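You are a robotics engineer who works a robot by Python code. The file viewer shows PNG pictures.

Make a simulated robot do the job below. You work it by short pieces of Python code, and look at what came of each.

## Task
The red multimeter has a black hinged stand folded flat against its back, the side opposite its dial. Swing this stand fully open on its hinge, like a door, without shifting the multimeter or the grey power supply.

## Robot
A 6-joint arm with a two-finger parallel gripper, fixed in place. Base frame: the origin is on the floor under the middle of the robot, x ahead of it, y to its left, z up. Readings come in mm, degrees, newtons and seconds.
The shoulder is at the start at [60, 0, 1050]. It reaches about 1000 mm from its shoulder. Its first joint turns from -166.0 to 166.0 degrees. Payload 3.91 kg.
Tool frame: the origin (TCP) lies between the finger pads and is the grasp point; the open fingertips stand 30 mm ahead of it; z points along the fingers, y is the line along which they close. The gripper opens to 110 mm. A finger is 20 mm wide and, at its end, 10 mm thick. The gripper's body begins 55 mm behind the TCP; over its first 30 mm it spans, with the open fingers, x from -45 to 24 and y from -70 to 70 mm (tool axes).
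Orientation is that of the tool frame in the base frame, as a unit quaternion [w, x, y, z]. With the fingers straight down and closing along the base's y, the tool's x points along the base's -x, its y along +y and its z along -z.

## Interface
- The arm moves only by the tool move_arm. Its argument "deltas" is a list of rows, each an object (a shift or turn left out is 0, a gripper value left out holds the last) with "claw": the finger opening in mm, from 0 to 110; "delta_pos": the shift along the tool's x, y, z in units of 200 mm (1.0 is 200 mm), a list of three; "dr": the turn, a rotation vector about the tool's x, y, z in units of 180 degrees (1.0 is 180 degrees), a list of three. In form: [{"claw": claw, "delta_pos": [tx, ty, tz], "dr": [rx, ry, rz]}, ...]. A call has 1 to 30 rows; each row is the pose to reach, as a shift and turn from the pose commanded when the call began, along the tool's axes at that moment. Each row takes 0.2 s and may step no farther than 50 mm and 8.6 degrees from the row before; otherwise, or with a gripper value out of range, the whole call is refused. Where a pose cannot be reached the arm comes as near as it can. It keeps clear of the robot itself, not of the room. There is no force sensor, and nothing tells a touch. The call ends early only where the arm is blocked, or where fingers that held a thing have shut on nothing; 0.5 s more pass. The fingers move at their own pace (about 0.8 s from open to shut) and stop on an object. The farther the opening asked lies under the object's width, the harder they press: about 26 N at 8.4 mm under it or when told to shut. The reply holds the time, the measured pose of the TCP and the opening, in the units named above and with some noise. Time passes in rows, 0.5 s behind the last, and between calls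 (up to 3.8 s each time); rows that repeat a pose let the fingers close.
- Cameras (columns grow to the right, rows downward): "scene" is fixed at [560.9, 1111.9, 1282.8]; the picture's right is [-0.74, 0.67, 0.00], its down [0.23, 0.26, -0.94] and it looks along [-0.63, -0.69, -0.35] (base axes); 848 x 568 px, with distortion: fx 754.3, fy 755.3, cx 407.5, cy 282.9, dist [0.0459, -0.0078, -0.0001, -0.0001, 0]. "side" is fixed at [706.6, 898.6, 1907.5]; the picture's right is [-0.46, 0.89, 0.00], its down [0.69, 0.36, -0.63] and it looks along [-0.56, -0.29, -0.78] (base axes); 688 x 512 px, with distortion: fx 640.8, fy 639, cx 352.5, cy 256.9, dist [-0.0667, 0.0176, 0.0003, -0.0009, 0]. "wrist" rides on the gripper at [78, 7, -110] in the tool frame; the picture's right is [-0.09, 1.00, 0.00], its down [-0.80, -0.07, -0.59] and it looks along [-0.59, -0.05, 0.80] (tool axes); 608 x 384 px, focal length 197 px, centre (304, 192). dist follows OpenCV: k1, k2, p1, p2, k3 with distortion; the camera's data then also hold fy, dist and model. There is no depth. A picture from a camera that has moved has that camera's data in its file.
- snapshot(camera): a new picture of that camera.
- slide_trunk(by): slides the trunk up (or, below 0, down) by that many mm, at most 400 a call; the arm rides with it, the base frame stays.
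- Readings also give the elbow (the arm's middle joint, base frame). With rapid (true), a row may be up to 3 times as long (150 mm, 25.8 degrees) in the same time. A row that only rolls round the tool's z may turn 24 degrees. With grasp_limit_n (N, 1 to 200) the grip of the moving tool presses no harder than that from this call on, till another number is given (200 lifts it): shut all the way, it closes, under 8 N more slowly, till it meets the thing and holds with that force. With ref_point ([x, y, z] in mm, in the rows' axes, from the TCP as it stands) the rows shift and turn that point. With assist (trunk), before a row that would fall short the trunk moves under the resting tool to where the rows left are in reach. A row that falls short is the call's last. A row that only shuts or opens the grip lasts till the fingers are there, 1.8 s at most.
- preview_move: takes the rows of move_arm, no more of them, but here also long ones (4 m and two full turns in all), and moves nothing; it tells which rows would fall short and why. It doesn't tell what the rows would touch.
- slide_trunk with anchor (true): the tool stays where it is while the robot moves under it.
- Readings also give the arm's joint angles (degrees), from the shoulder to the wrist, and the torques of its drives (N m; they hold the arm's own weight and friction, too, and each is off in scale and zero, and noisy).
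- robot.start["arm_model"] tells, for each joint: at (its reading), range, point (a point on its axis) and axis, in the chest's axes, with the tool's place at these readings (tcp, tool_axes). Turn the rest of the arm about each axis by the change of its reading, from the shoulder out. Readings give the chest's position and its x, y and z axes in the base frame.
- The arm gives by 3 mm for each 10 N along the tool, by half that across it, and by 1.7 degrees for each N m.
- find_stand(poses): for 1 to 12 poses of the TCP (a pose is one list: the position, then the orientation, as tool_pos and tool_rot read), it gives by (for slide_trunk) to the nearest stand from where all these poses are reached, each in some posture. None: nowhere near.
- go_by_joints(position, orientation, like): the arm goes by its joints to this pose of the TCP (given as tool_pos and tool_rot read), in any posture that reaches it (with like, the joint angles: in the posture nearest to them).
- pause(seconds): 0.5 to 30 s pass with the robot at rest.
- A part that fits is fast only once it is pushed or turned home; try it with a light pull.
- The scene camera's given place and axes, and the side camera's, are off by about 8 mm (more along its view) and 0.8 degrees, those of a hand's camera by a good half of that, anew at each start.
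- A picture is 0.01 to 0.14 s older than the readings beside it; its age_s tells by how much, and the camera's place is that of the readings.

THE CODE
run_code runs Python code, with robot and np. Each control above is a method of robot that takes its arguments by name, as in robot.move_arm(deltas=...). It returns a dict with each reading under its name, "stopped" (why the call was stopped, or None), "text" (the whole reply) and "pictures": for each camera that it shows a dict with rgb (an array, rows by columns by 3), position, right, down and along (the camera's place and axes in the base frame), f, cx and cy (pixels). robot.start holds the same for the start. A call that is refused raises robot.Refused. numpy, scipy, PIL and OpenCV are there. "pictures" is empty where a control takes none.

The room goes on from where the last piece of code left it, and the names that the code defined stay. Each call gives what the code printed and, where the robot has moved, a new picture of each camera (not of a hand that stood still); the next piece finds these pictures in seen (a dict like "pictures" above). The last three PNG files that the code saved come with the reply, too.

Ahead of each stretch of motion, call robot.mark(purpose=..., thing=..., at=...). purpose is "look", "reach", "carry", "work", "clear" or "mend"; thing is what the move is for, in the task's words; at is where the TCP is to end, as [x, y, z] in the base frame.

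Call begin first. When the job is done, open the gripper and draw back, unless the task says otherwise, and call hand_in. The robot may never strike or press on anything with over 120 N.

Request:
begin()

```text
The code runs in /workdir/runs/start0.
clock: 0.0
tool_pos: [28.4, 358.7, 1230.3]
tool_rot: [-0.001, 0.0, 1.0, -0.001]
opening: 110.0
joint angles: [-105.3, 5.6, 0.0, 84.0, 0.0, 90.4, 105.3]
joint torques: [-0.9, -8.96, -0.35, -10.01, -0.89, -0.15, 0.03]
elbow: [62.6, -6.4, 1484.6]
trunk travel left (down, up): [-465.0, 75.0]
chest position: [-0.9, 0.7, 1049.9]
chest axes: [[1.0, 0.0, 0.0007], [0.0, 1.0, -0.0008], [-0.0007, 0.0008, 1.0]]
at 0 s; pictures: scene, wrist, side
```

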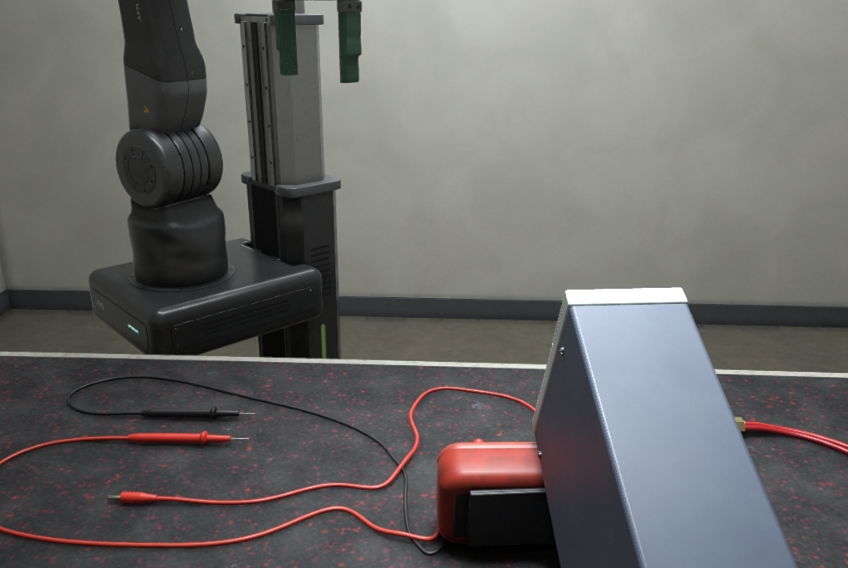

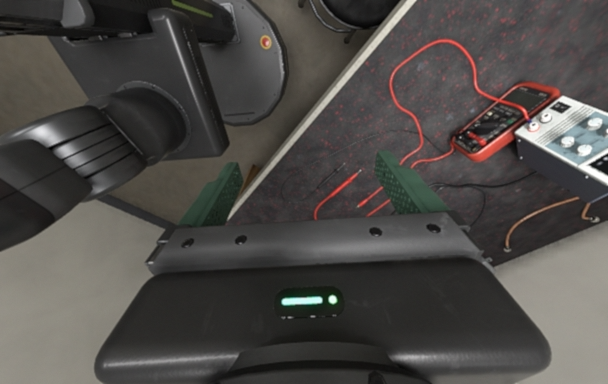

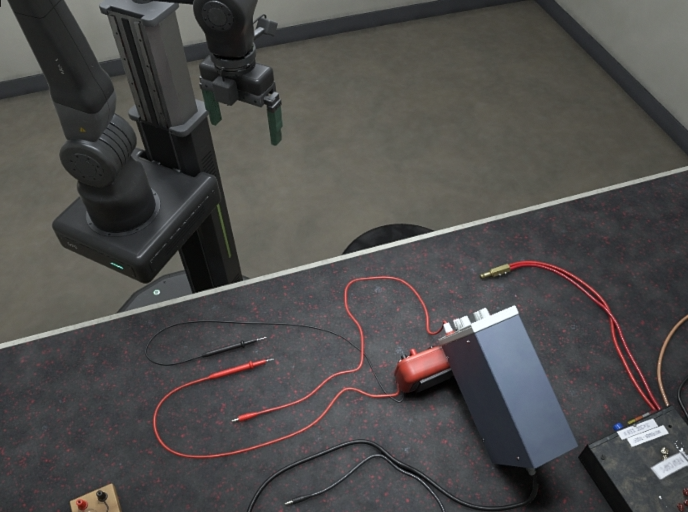

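```python
from PIL import Image
import cv2
print(robot.start.keys())
print(robot.start['arm_model'])
P=robot.start['pictures']
for k,v in P.items():
    print(k,{a:b for a,b in v.items() if a!='rgb'})
def crop(p,box,s,name):
    im=Image.fromarray(p['rgb']).crop(box)
    im=im.resize((int(im.width*s),int(im.height*s)),Image.BICUBIC); im.save(name)
crop(P['scene'],(400,380,640,568),5,'a.png')
crop(P['side'],(370,280,600,490),5,'b.png')
crop(P['wrist'],(428,60,608,220),6,'c.png')
```

```text
dict_keys(['stopped', 'text', 'clock', 'tool_pos', 'tool_rot', 'opening', 'joint angles', 'joint torques', 'elbow', 'trunk travel left (down, up)', 'chest position', 'chest axes', 'pictures', 'arm_model'])
{'at': [-105.31, 5.59, 0.0, 84.0, 0.0, 90.42, 105.29], 'range': [[-164.0, 164.0], [-84.0, 118.0], [0.0, 0.0], [2.0, 152.0], [-164.0, 164.0], [-115.0, 115.0], [-172.0, 172.0]], 'point': [[60.6, -0.7, -179.9], [60.7, -0.8, 0.1], [57.5, 11.2, 128.5], [63.0, -8.8, 432.9], [32.5, 102.7, 383.8], [30.7, 356.0, 385.8], [30.6, 356.1, 315.8]], 'axis': [[-0.0007, 0.0008, -1.0], [-0.9645, -0.2641, 0.0004], [0.0, 0.0, 0.0], [-0.9645, -0.2641, 0.0004], [-0.264, 0.9645, 0.0081], [-0.9645, -0.2641, 0.0004], [-0.0006, 0.0007, -1.0]], 'slides': [False, False, False, False, False, False, False], 'tcp': [30.5, 356.2, 180.8], 'tool_axes': [[-1.0, -0.0004, 0.0006], [-0.0004, 1.0, 0.0007], [-0.0006, 0.0007, -1.0]]}
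scene {'position': array([ 560.9, 1111.9, 1282.8]), 'right': array([-0.7404,  0.6722,  0.    ]), 'down': array([ 0.2325,  0.2561, -0.9383]), 'along': array([-0.6307, -0.6947, -0.3459]), 'f': 754.3, 'cx': 407.5, 'cy': 282.9, 'fy': 755.3, 'dist': array([ 0.0459, -0.0078, -0.0001, -0.0001,  0.    ]), 'model': 'radial', 'age_s': 0.093}
wrist {'position': array([ -49.8,  365. , 1338.9]), 'right': array([ 0.0884,  0.9961, -0.0013]), 'down': array([ 0.7999, -0.0701,  0.5961]), 'along': array([ 0.5936, -0.0537, -0.803 ]), 'f': 196.9, 'cx': 304.0, 'cy': 192.0, 'age_s': 0.077}
side {'position': array([ 706.6,  898.6, 1907.5]), 'right': array([-0.4584,  0.8887,  0.    ]), 'down': array([ 0.6896,  0.3557, -0.6308]), 'along': array([-0.5606, -0.2892, -0.7759]), 'f': 640.8, 'cx': 352.5, 'cy': 256.9, 'fy': 639.0, 'dist': array([-0.0667,  0.0176,  0.0003, -0.0009,  0.    ]), 'model': 'radial', 'age_s': 0.095}
at 0 s; pictures: a.png, b.png, c.png
```

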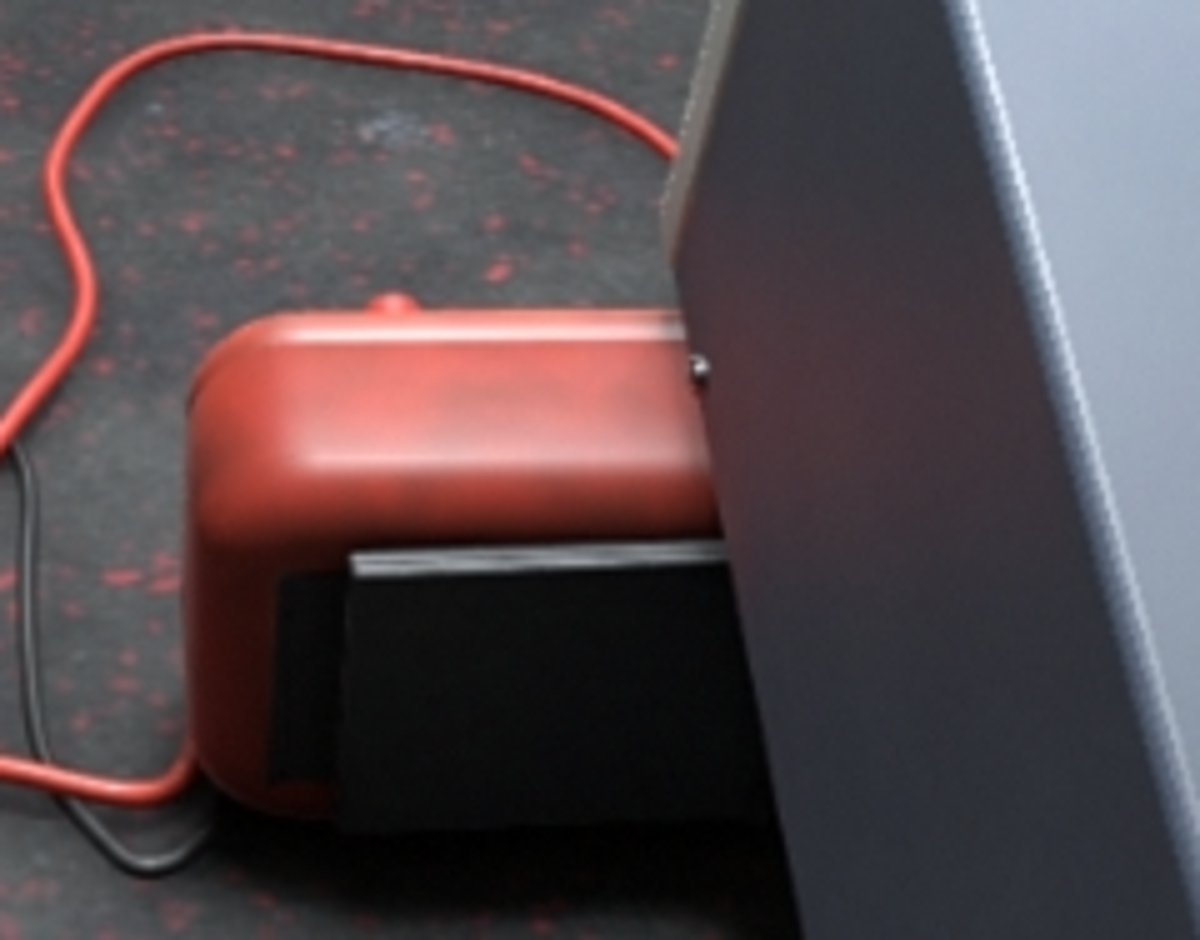

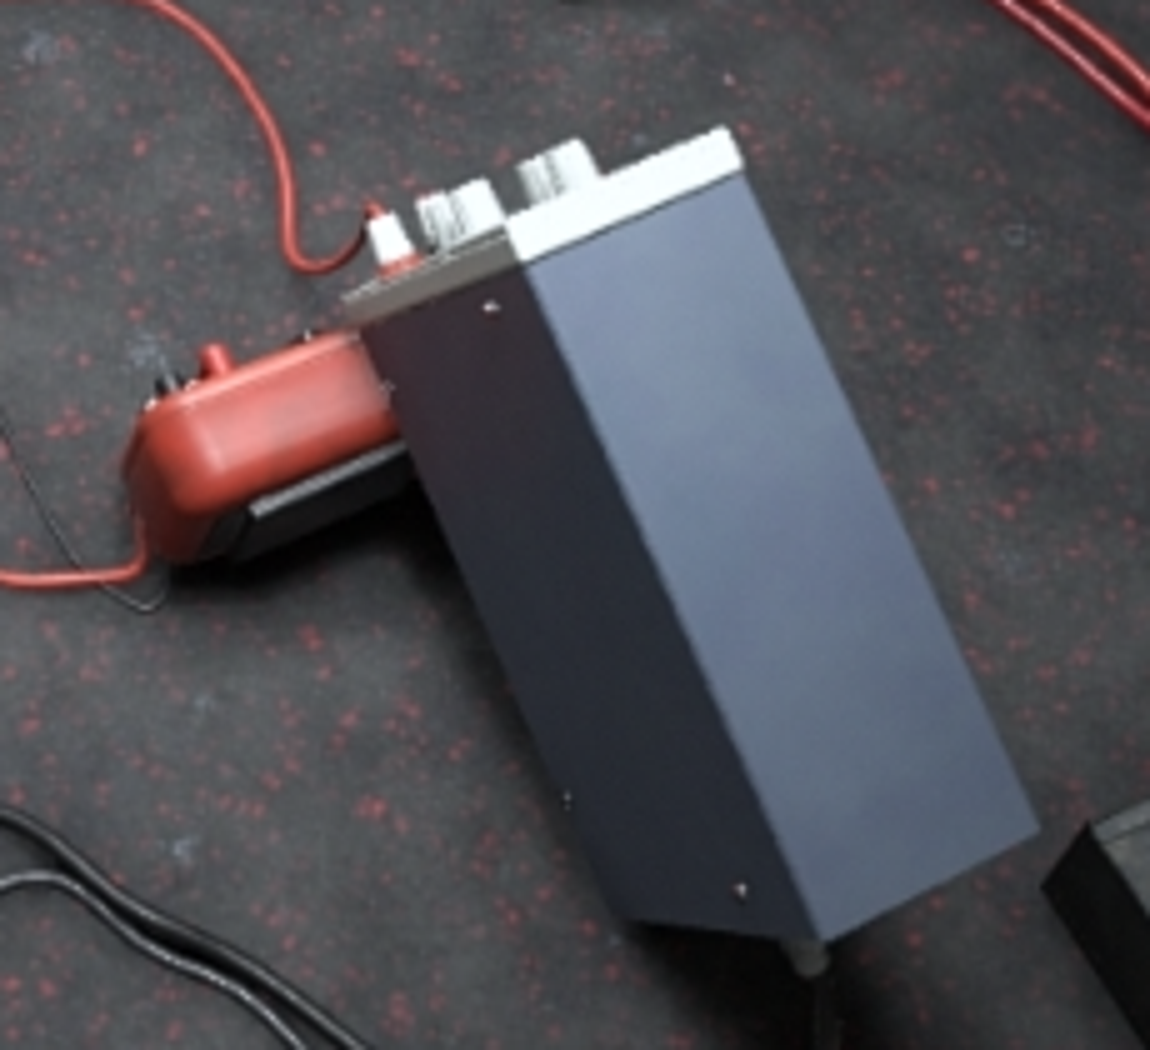

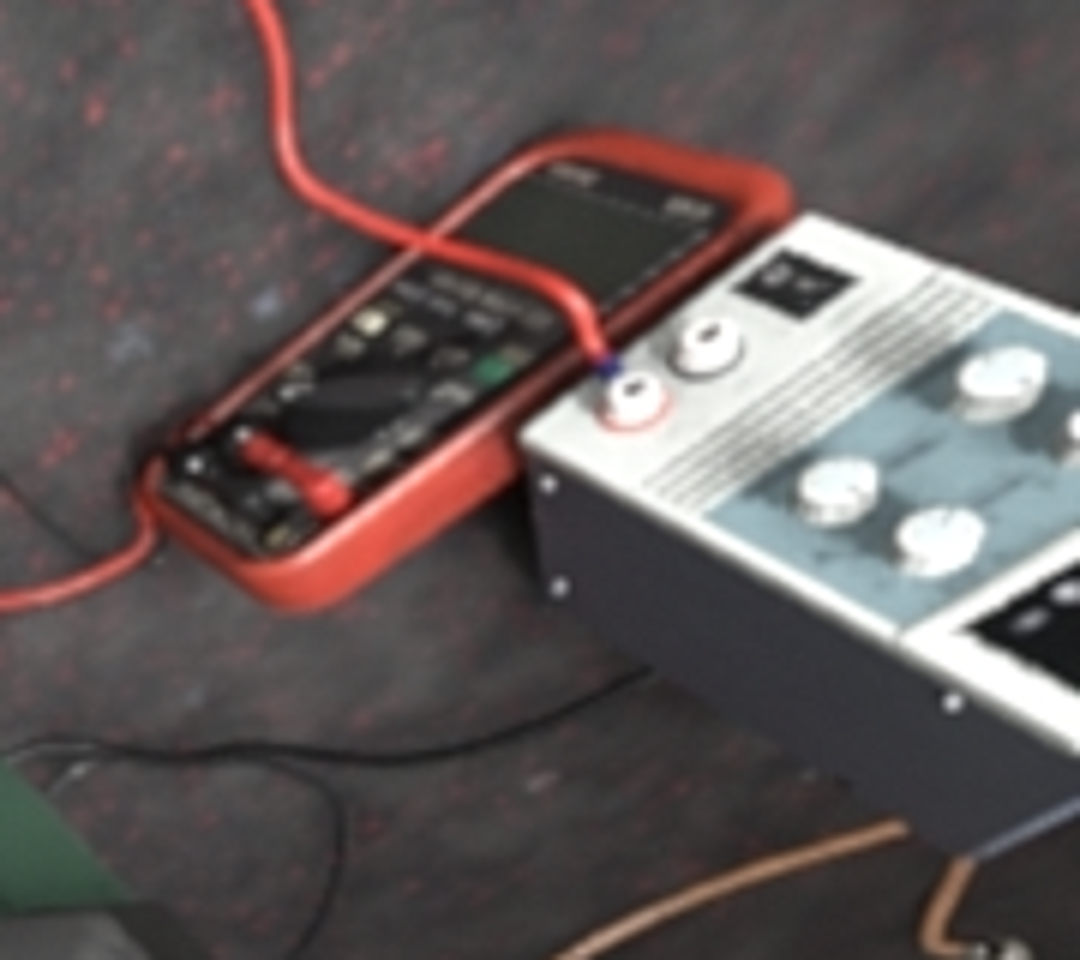

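```python
def avg(cam,n=8):
    L=[robot.snapshot(camera=cam)['pictures'][cam] for i in range(n)]
    p=dict(L[-1]); p['f32']=np.mean([l['rgb'].astype(float) for l in L],0); p['rgb']=p['f32'].round().astype(np.uint8)
    for k in ['position','right','down','along']: p[k]=np.mean([l[k] for l in L],0)
    return p
S0={c:avg(c) for c in ['scene','side','wrist']}
def gcrop(p,box,s,name,g=0.5,grid=10):
    a=p.get('f32',p['rgb'].astype(float))[box[1]:box[3],box[0]:box[2]]
    a=cv2.resize(a,None,fx=s,fy=s,interpolation=cv2.INTER_CUBIC)
    a=(255*(np.clip(a,0,255)/255)**g).astype(np.uint8).copy()
    if grid:
        for x in range((box[0]//grid+1)*grid,box[2],grid):
            X=int((x-box[0]+.5)*s); cv2.line(a,(X,0),(X,8),(255,255,0),1); cv2.putText(a,str(x),(X-12,20),0,0.35,(255,255,0),1)
        for y in range((box[1]//grid+1)*grid,box[3],grid):
            Y=int((y-box[1]+.5)*s); cv2.line(a,(0,Y),(8,Y),(255,255,0),1); cv2.putText(a,str(y),(10,Y+4),0,0.35,(255,255,0),1)
    Image.fromarray(a).save(name); return a
gcrop(S0['scene'],(425,425,575,568),7,'a.png',0.45)
gcrop(S0['side'],(385,330,475,410),12,'b.png',0.45)
gcrop(S0['wrist'],(428,60,608,220),6,'c.png',0.6)
print(robot.snapshot(camera='side')['text'])
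```

```text
taken
at 0 s; pictures: a.png, b.png, c.png
```

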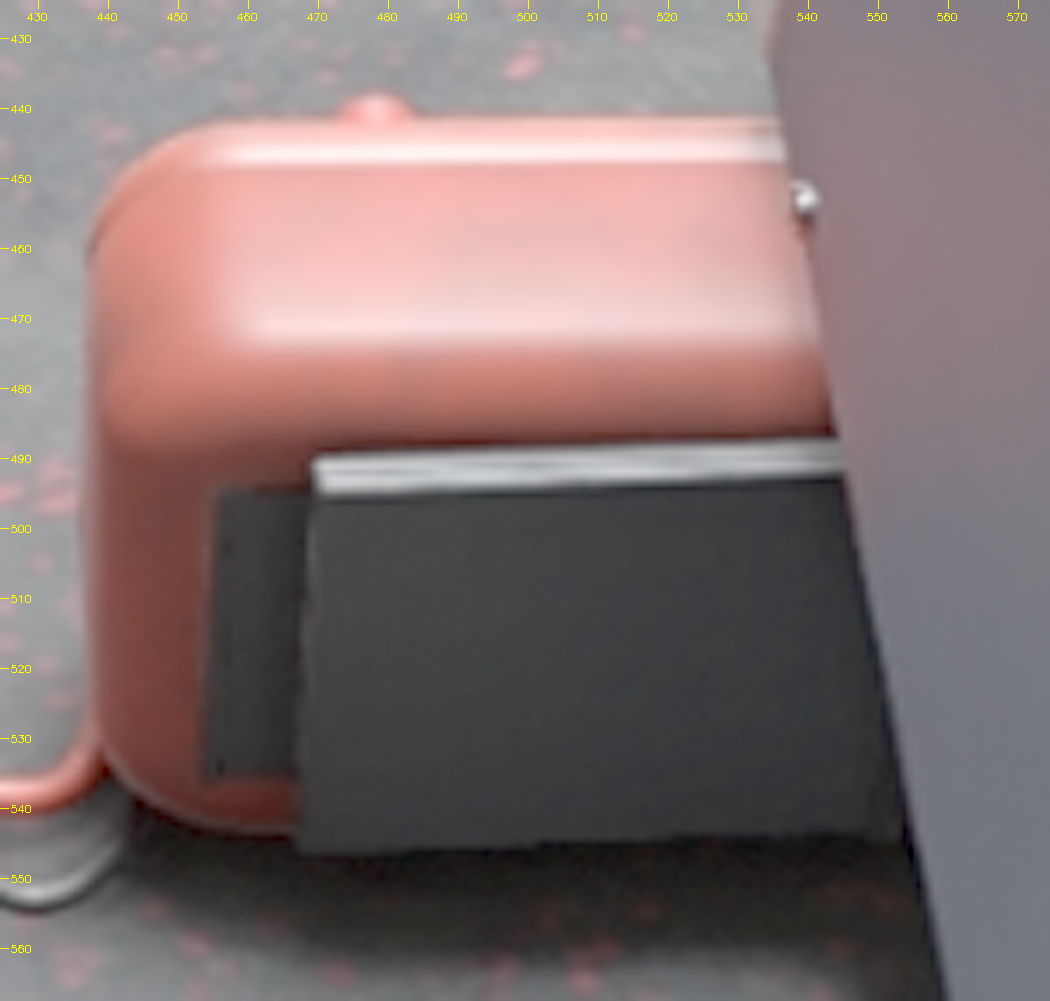

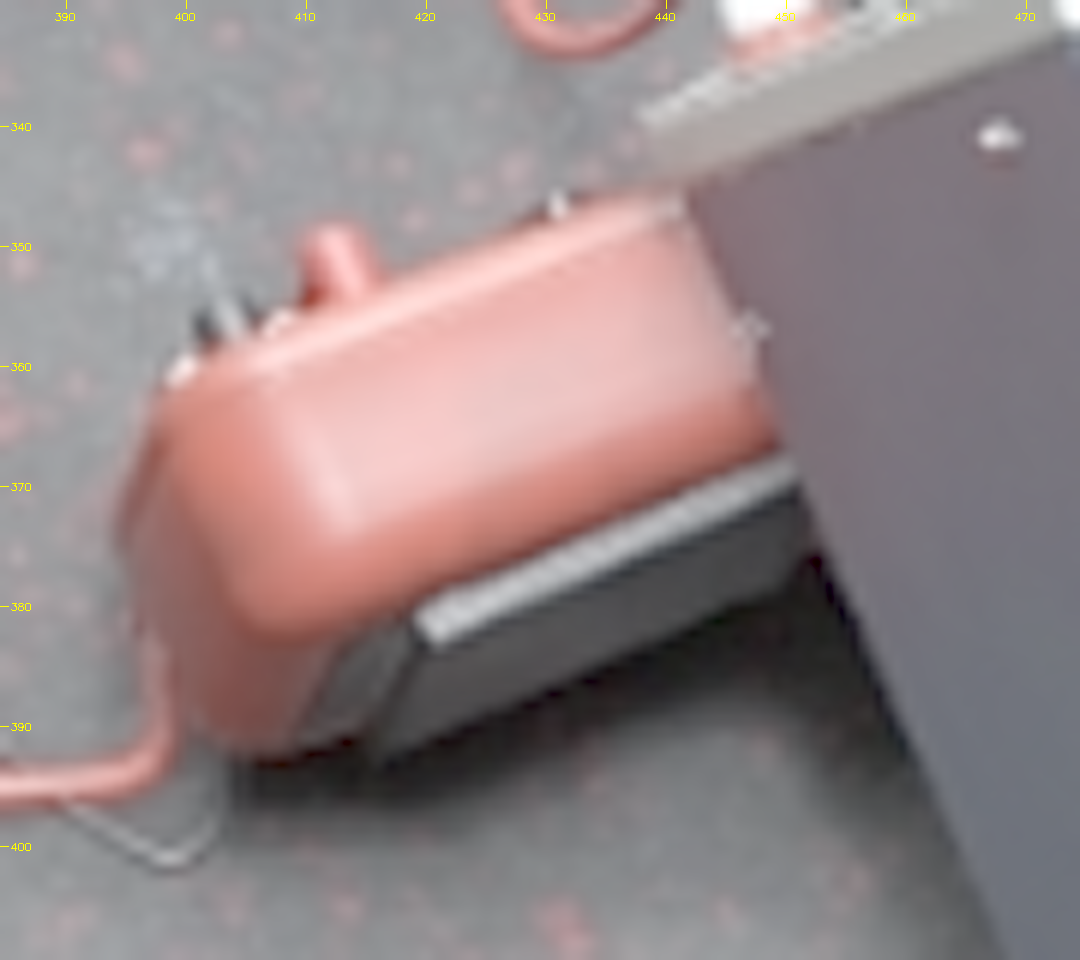

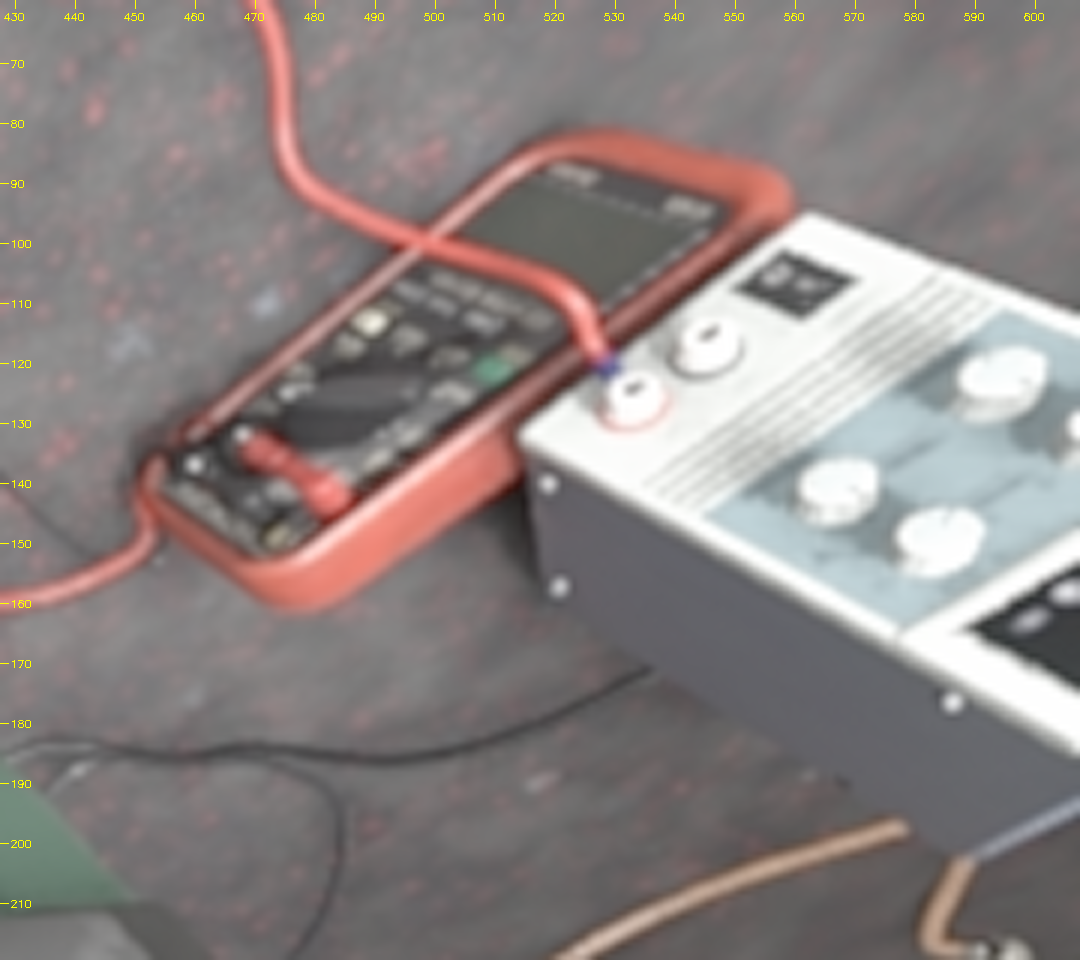

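```python
def multi(items,name,cols):
    ims=[gcrop(p,b,s,'/tmp/t.png',g) for p,b,s,g in items]
    h=max(i.shape[0] for i in ims); w=max(i.shape[1] for i in ims)
    rows=(len(ims)+cols-1)//cols
    out=np.zeros((rows*h,cols*w,3),np.uint8)
    for k,i in enumerate(ims):
        out[(k//cols)*h:(k//cols)*h+i.shape[0],(k%cols)*w:(k%cols)*w+i.shape[1]]=i
    Image.fromarray(out).save(name)
sc,sd,wr=S0['scene'],S0['side'],S0['wrist']
multi([(sc,(270,0,370,100),6,.6),(sc,(180,380,280,480),6,.7),(sc,(520,275,620,375),6,.8),(sc,(630,275,730,375),6,.8)],'a.png',2)
multi([(sd,(195,70,295,170),6,.6),(sd,(200,330,300,430),6,.7),(sd,(430,290,530,390),6,.8),(sd,(480,400,580,500),6,.7)],'b.png',2)
multi([(wr,(160,140,260,240),6,.6),(wr,(360,140,460,240),6,.7),(wr,(300,140,400,240),6,.7),(wr,(508,80,608,180),6,.9)],'c.png',2)
```

```text
at 0 s; pictures: b.png, t.png, c.png
```

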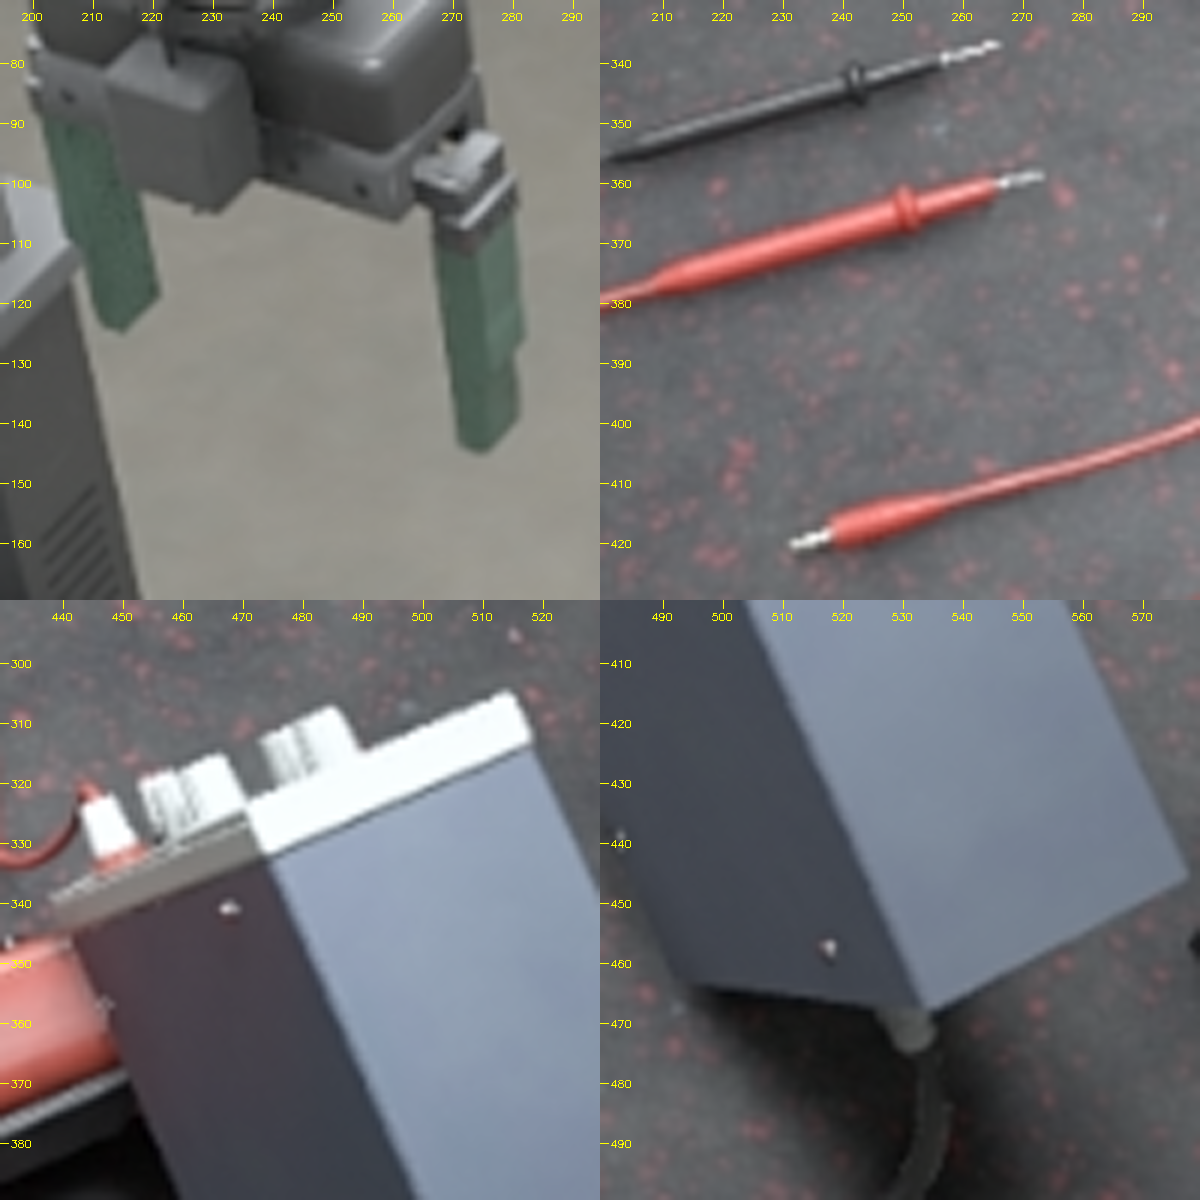

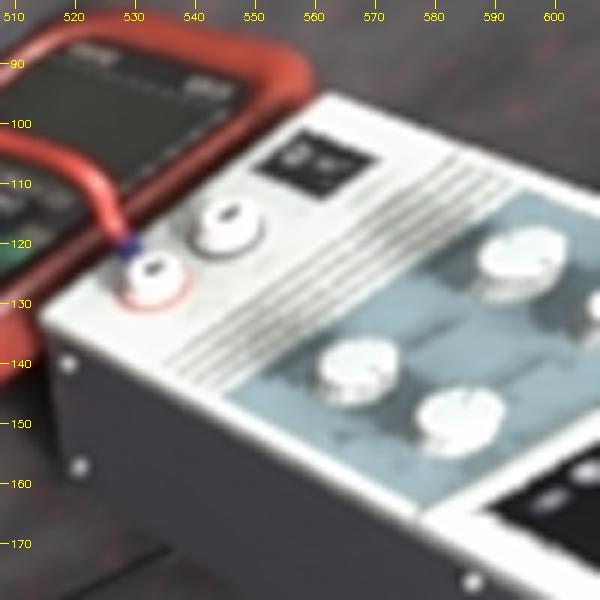

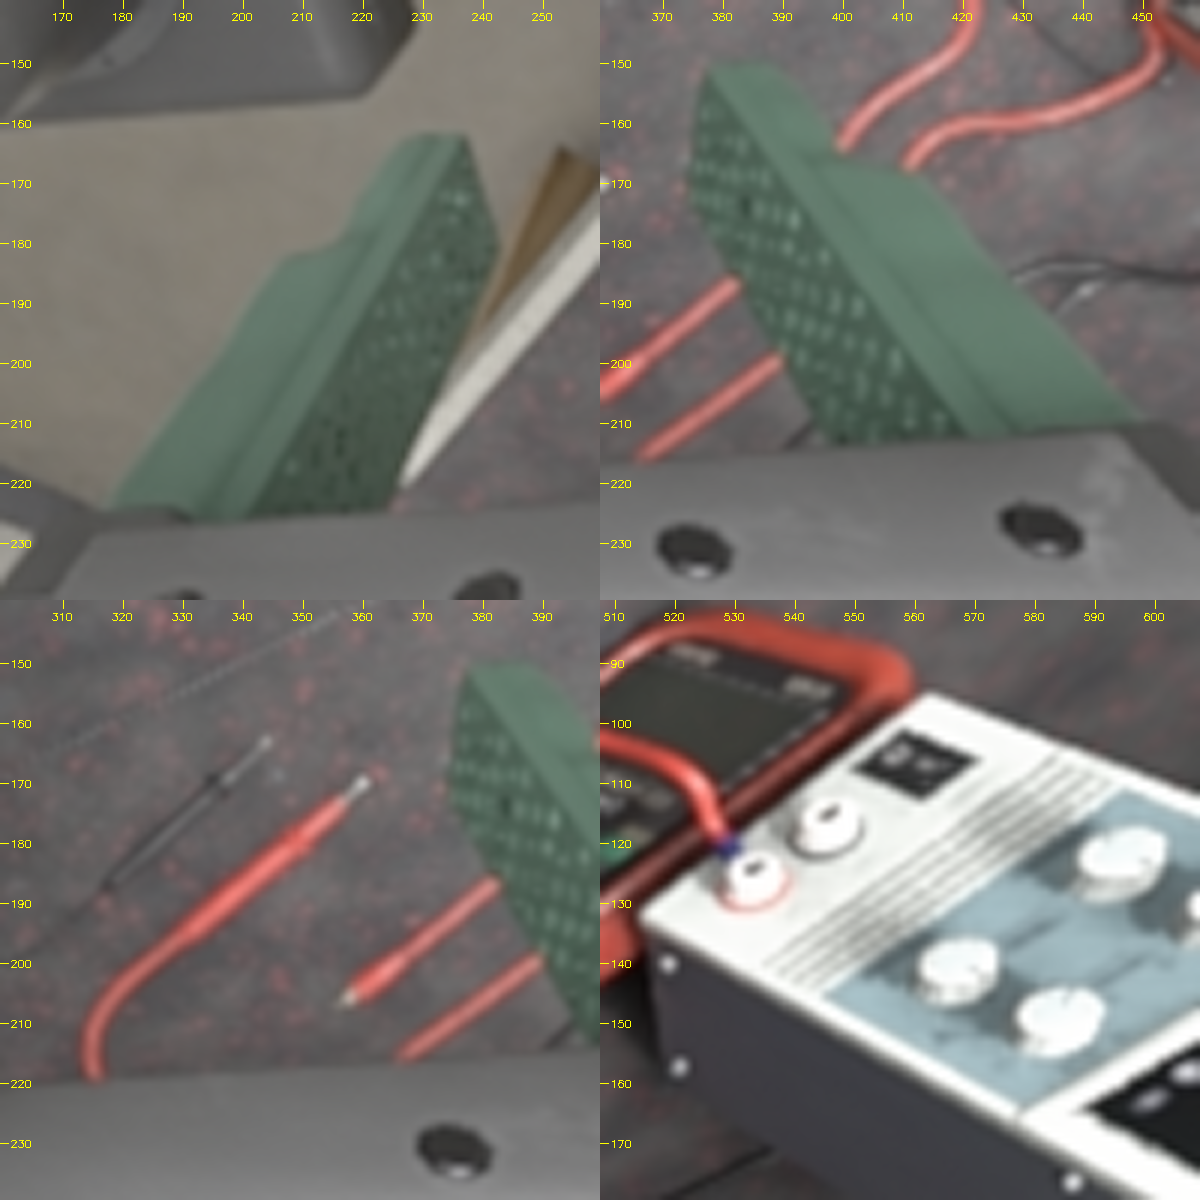

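View /workdir/runs/start0/a.png

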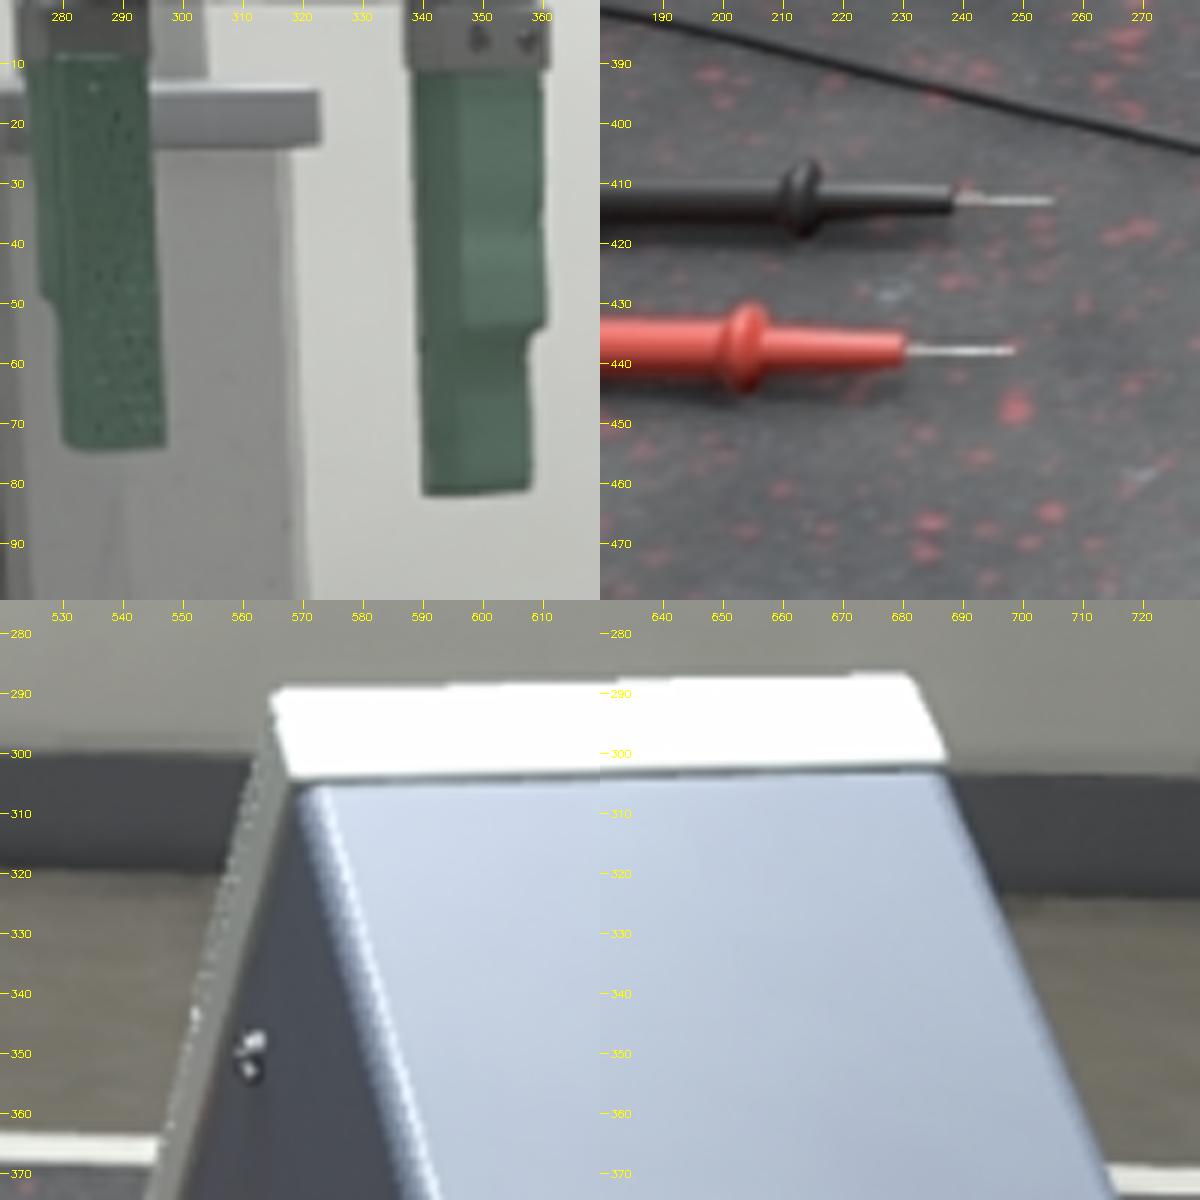

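```python
from scipy.spatial.transform import Rotation as Ro
from scipy.optimize import least_squares
np.set_printoptions(precision=2,suppress=True,linewidth=150)
def q2R(q): return Ro.from_quat([q[1],q[2],q[3],q[0]]).as_matrix()
def R2q(R): q=Ro.from_matrix(R).as_quat(); return [q[3],q[0],q[1],q[2]]
def cam(p,d=np.zeros(6)):
    R=np.array([p['right'],p['down'],p['along']]).T
    u,s,vt=np.linalg.svd(R); R=u@vt
    return dict(R=R@Ro.from_rotvec(np.radians(d[3:])).as_matrix(),t=np.array(p['position'])+R@d[:3],
      K=np.array([[p['f'],0,p['cx']],[0,p.get('fy',p['f']),p['cy']],[0,0,1.]]),D=np.array(p.get('dist',np.zeros(5)),float))
def proj(c,X):
    X=np.atleast_2d(X).astype(float); Y=(X-c['t'])@c['R']; x=Y[:,0]/Y[:,2]; y=Y[:,1]/Y[:,2]
    k1,k2,p1,p2,k3=c['D']; r2=x*x+y*y; f=1+k1*r2+k2*r2*r2
    xd=x*f+2*p1*x*y+p2*(r2+2*x*x); yd=y*f+p1*(r2+2*y*y)+2*p2*x*y
    return np.stack([xd*c['K'][0,0]+c['K'][0,2],yd*c['K'][1,1]+c['K'][1,2]],1)
def ray(c,uv):
    n=cv2.undistortPoints(np.array([[uv]],float),c['K'],c['D'])[0,0]; d=c['R']@np.array([n[0],n[1],1]); return d/np.linalg.norm(d)
def tri(obs):
    A=np.zeros((3,3));b=np.zeros(3)
    for c,uv in obs:
        d=ray(c,uv);M=np.eye(3)-np.outer(d,d);A+=M;b+=M@c['t']
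    return np.linalg.solve(A,b)
def onz(c,uv,z):
    d=ray(c,uv); return c['t']+d*(z-c['t'][2])/d[2]
T0=np.array(robot.start['tool_pos']);R0=q2R(robot.start['tool_rot'])
known=[('scene',(0,-60,30),(288.5,73.8)),('scene',(0,60,30),(349,81.3)),('side',(0,-60,30),(215.5,120.3)),('side',(0,60,30),(276,140.8)),
('wrist',(10,-55,30),(237,162)),('wrist',(-10,-55,30),(242.5,180)),('wrist',(10,55,30),(377.5,150)),('wrist',(-10,55,30),(373.5,171))]
pts={'btip':dict(scene=(255,413),side=(266,337),wrist=(345,162.5)),
'rtip':dict(scene=(248.5,438),side=(273.3,359),wrist=(361,169)),
'rring':dict(scene=(203.8,437.5),side=(250.5,364.5),wrist=(349.5,179.5)),
'bring':dict(scene=(213.5,412.5),side=(242,343.3),wrist=(335.5,170.5)),
't_red':dict(scene=(248.7,447.5),side=(276.8,362)),
't_blue':dict(scene=(228,428.3),side=(256,351),wrist=(345.5,168.5)),
't_smudge':dict(scene=(479,405.5),side=(398.5,349.5),wrist=(448.5,117)),
'screwU':dict(scene=(561.3,350.5),side=(467.7,340.9),wrist=(586.3,176.4)),
'screwL':dict(scene=(539.5,453),side=(446.7,357),wrist=(520.8,157.3)),
'ptl':dict(scene=(565,289.5),side=(470.5,323.5)),
'ptr':dict(scene=(681,287),side=(514.7,304.7)),
'pbl':dict(scene=(532.5,424),side=(437.5,339),wrist=(514,132)),
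'stand_top_out':dict(scene=(470.3,495),side=(421,383.3)),
'stand_bot_out':dict(scene=(467.3,546.5),side=(416,393.7)),
}
names=['scene','side','wrist']
C={n:cam(S0[n]) for n in names}
for n,X,uv in known: print(n,X,uv,proj(C[n],T0+R0@np.array(X)))
def BA(pts):
    keys=list(pts)
    X0=np.array([tri([(C[n],uv) for n,uv in pts[k].items()]) for k in keys])
    def res(x):
        cs={n:cam(S0[n],x[6*i:6*i+6]) for i,n in enumerate(names)}
        r=[x[:6]/[5,5,8,.5,.5,.5],x[6:12]/[5,5,8,.5,.5,.5],x[12:18]/[3,3,4,.3,.3,.3]]
        for n,X,uv in known: r.append((proj(cs[n],T0+R0@np.array(X))[0]-uv)/1.)
        Xs=x[19:].reshape(-1,3)
        for k,X in zip(keys,Xs):
            for n,uv in pts[k].items(): r.append((proj(cs[n],X)[0]-uv)/.6)
            if k.startswith('t_'): r.append([(X[2]-x[18])/.2])
        return np.concatenate(r)
    s=least_squares(res,np.r_[np.zeros(18),850,X0.ravel()],loss='soft_l1')
    return s.x,keys
x,keys=BA(pts)
DC={n:x[6*i:6*i+6] for i,n in enumerate(names)}; print(DC,x[18])
C={n:cam(S0[n],DC[n]) for n in names}
for k,X in zip(keys,x[19:].reshape(-1,3)): print(k,X,[ (proj(C[n],X)[0]-uv).round(1) for n,uv in pts[k].items()])
for n,X,uv in known: print(n,X,proj(C[n],T0+R0@np.array(X))-uv)
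```

```text
scene (0, -60, 30) (288.5, 73.8) [[283.25  74.84]]
scene (0, 60, 30) (349, 81.3) [[343.35  82.35]]
side (0, -60, 30) (215.5, 120.3) [[223.95 121.38]]
side (0, 60, 30) (276, 140.8) [[283.29 142.19]]
wrist (10, -55, 30) (237, 162) [[234.21 161.85]]
wrist (-10, -55, 30) (242.5, 180) [[241.27 182.85]]
wrist (10, 55, 30) (377.5, 150) [[376.13 150.33]]
wrist (-10, 55, 30) (373.5, 171) [[372.96 172.93]]
{'scene': array([-3.88, -1.4 ,  4.58, -0.2 , -0.4 ,  0.79]), 'side': array([ 2.18,  2.48, -0.74, -0.17,  0.27,  1.46]), 'wrist': array([-1.35,  1.1 , -1.66, -0.07,  0.09, -0.27])} 861.1648290888559
btip [206.72 459.45 868.39] [array([-0.1, -0.1]), array([-0.6,  0.1]), array([ 3.2, -1.5])]
rtip [236.77 495.75 866.41] [array([-0.2,  0.2]), array([ 0.8, -1.7]), array([-0.2,  0.4])]
rring [269.66 464.89 867.66] [array([0.2, 0. ]), array([0. , 0.1]), array([-0.5,  0.8])]
bring [237.35 425.58 867.03] [array([0.3, 0.1]), array([-0.2, -0. ]), array([-0.2,  1. ])]
t_red [241.3  503.45 861.16] [array([ 0.1, -0.1]), array([-0.1,  0.2])]
t_blue [237.63 455.71 861.13] [array([ 0.2, -0.2]), array([-0.2, -0. ]), array([0.4, 1.2])]
t_smudge [ 99.69 688.03 861.2 ] [array([-0.7, 62.7]), array([-0.1, -9.5]), array([ 0.8, -6. ])]
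screwU [ 168.23  824.98 1055.69] [array([ 0.3, -0.1]), array([-0. , -0.1]), array([-0.4,  0.4])]
screwL [149.9  796.6  952.32] [array([-0.4, -0.2]), array([1. , 1.2]), array([  0. , -13.8])]
ptl [ 165.27  822.6  1099.09] [array([-0.,  0.]), array([ 0.1, -0. ])]
ptr [ 103.3   872.04 1097.85] [array([ 0.1, -0. ]), array([-0.2,  0.1])]
pbl [122.41 767.61 953.79] [array([-0.1, -0. ]), array([ 0.2, -0. ]), array([ 0. , -0.1])]
stand_top_out [198.59 769.86 923.52] [array([ 0., -0.]), array([-0.,  0.])]
stand_bot_out [192.71 761.96 867.12] [array([ 0.1, -0. ]), array([-0.2,  0.1])]
scene (0, -60, 30) [[-0.2   0.18]]
scene (0, 60, 30) [[ 0.01 -0.72]]
side (0, -60, 30) [[0.57 1.02]]
side (0, 60, 30) [[-0.05 -0.17]]
wrist (10, -55, 30) [[-0.55 -1.78]]
wrist (-10, -55, 30) [[0.69 1.14]]
wrist (10, 55, 30) [[-0.52 -0.51]]
wrist (-10, 55, 30) [[0.16 0.91]]
at 0 s; pictures: none, as the robot has not moved
```

```python
pts['t_smudge']=dict(side=(398.5,349.5),wrist=(448.5,117))
pts['screwL']['wrist']=(519,140)
del pts['btip']['wrist']
x,keys=BA(pts)
DC={n:x[6*i:6*i+6] for i,n in enumerate(names)}; print(DC,x[18]); ZT=x[18]
C={n:cam(S0[n],DC[n]) for n in names}
for k,X in zip(keys,x[19:].reshape(-1,3)): print(k,X,[ (proj(C[n],X)[0]-uv).round(1) for n,uv in pts[k].items()])
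def ortho(c,p,O,e1,e2,w,h,s=1.):
    g=np.mgrid[0:h,0:w]; X=O+g[1].reshape(-1,1)*e1/s+g[0].reshape(-1,1)*e2/s
    uv=proj(c,X).astype(np.float32); uv[((X-c['t'])@c['R'])[:,2]<1]=-10
    uv=uv.reshape(h,w,2)
    return cv2.remap(p['rgb'],uv[...,0],uv[...,1],cv2.INTER_CUBIC)
ims=[ortho(C[n],S0[n],np.array([-100,1000,ZT]),np.array([1,0,0]),np.array([0,-1,0]),600,700) for n in names]
Image.fromarray((255*(np.hstack(ims)/255)**.7).astype(np.uint8)).save('a.png')
```

```text
{'scene': array([-4.54, -2.45,  2.97, -0.2 , -0.19,  0.12]), 'side': array([ 1.48,  2.63,  1.35, -0.1 ,  0.39,  1.03]), 'wrist': array([-2.33,  1.41, -1.93,  0.09,  0.39, -0.14])} 858.6937914023537
btip [204.06 462.58 867.43] [array([ 0.1, -0. ]), array([-0.1,  0.1])]
rtip [234.66 498.84 865.77] [array([-0.6,  0.2]), array([ 0.9, -1.5]), array([ 0.1, -0.1])]
rring [267.24 467.68 866.21] [array([ 0.1, -0.1]), array([0.2, 0.2]), array([-0.4,  0.1])]
bring [234.88 428.14 865.42] [array([0.1, 0. ]), array([-0.1,  0. ]), array([-0.1,  0.2])]
t_red [237.73 504.76 858.71] [array([0.1, 0.1]), array([-0.3, -0. ])]
t_blue [234.52 457.51 858.69] [array([0.1, 0.1]), array([-0.3, -0.1]), array([0.1, 0.1])]
t_smudge [113.65 697.01 858.68] [array([-0.3, -0.1]), array([0.4, 0.1])]
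screwU [ 166.49  826.15 1057.96] [array([ 0.2, -0.2]), array([-0. ,  0.2]), array([-0.3, -0. ])]
screwL [142.46 795.33 950.19] [array([-0.2,  0.1]), array([ 0.2, -0.3]), array([0.1, 0. ])]
ptl [ 163.33  823.13 1101.19] [array([ 0., -0.]), array([-0.1,  0. ])]
ptr [ 101.06  872.63 1100.83] [array([-0.,  0.]), array([ 0., -0.])]
pbl [119.99 769.4  955.76] [array([-0.5, -0. ]), array([0.4, 0.2]), array([ 0.3, -0.7])]
stand_top_out [195.05 771.47 923.97] [array([ 0., -0.]), array([-0.1,  0. ])]
stand_bot_out [188.55 763.87 867.14] [array([ 0.1, -0. ]), array([-0.1,  0.1])]
at 0 s; pictures: a.png
```

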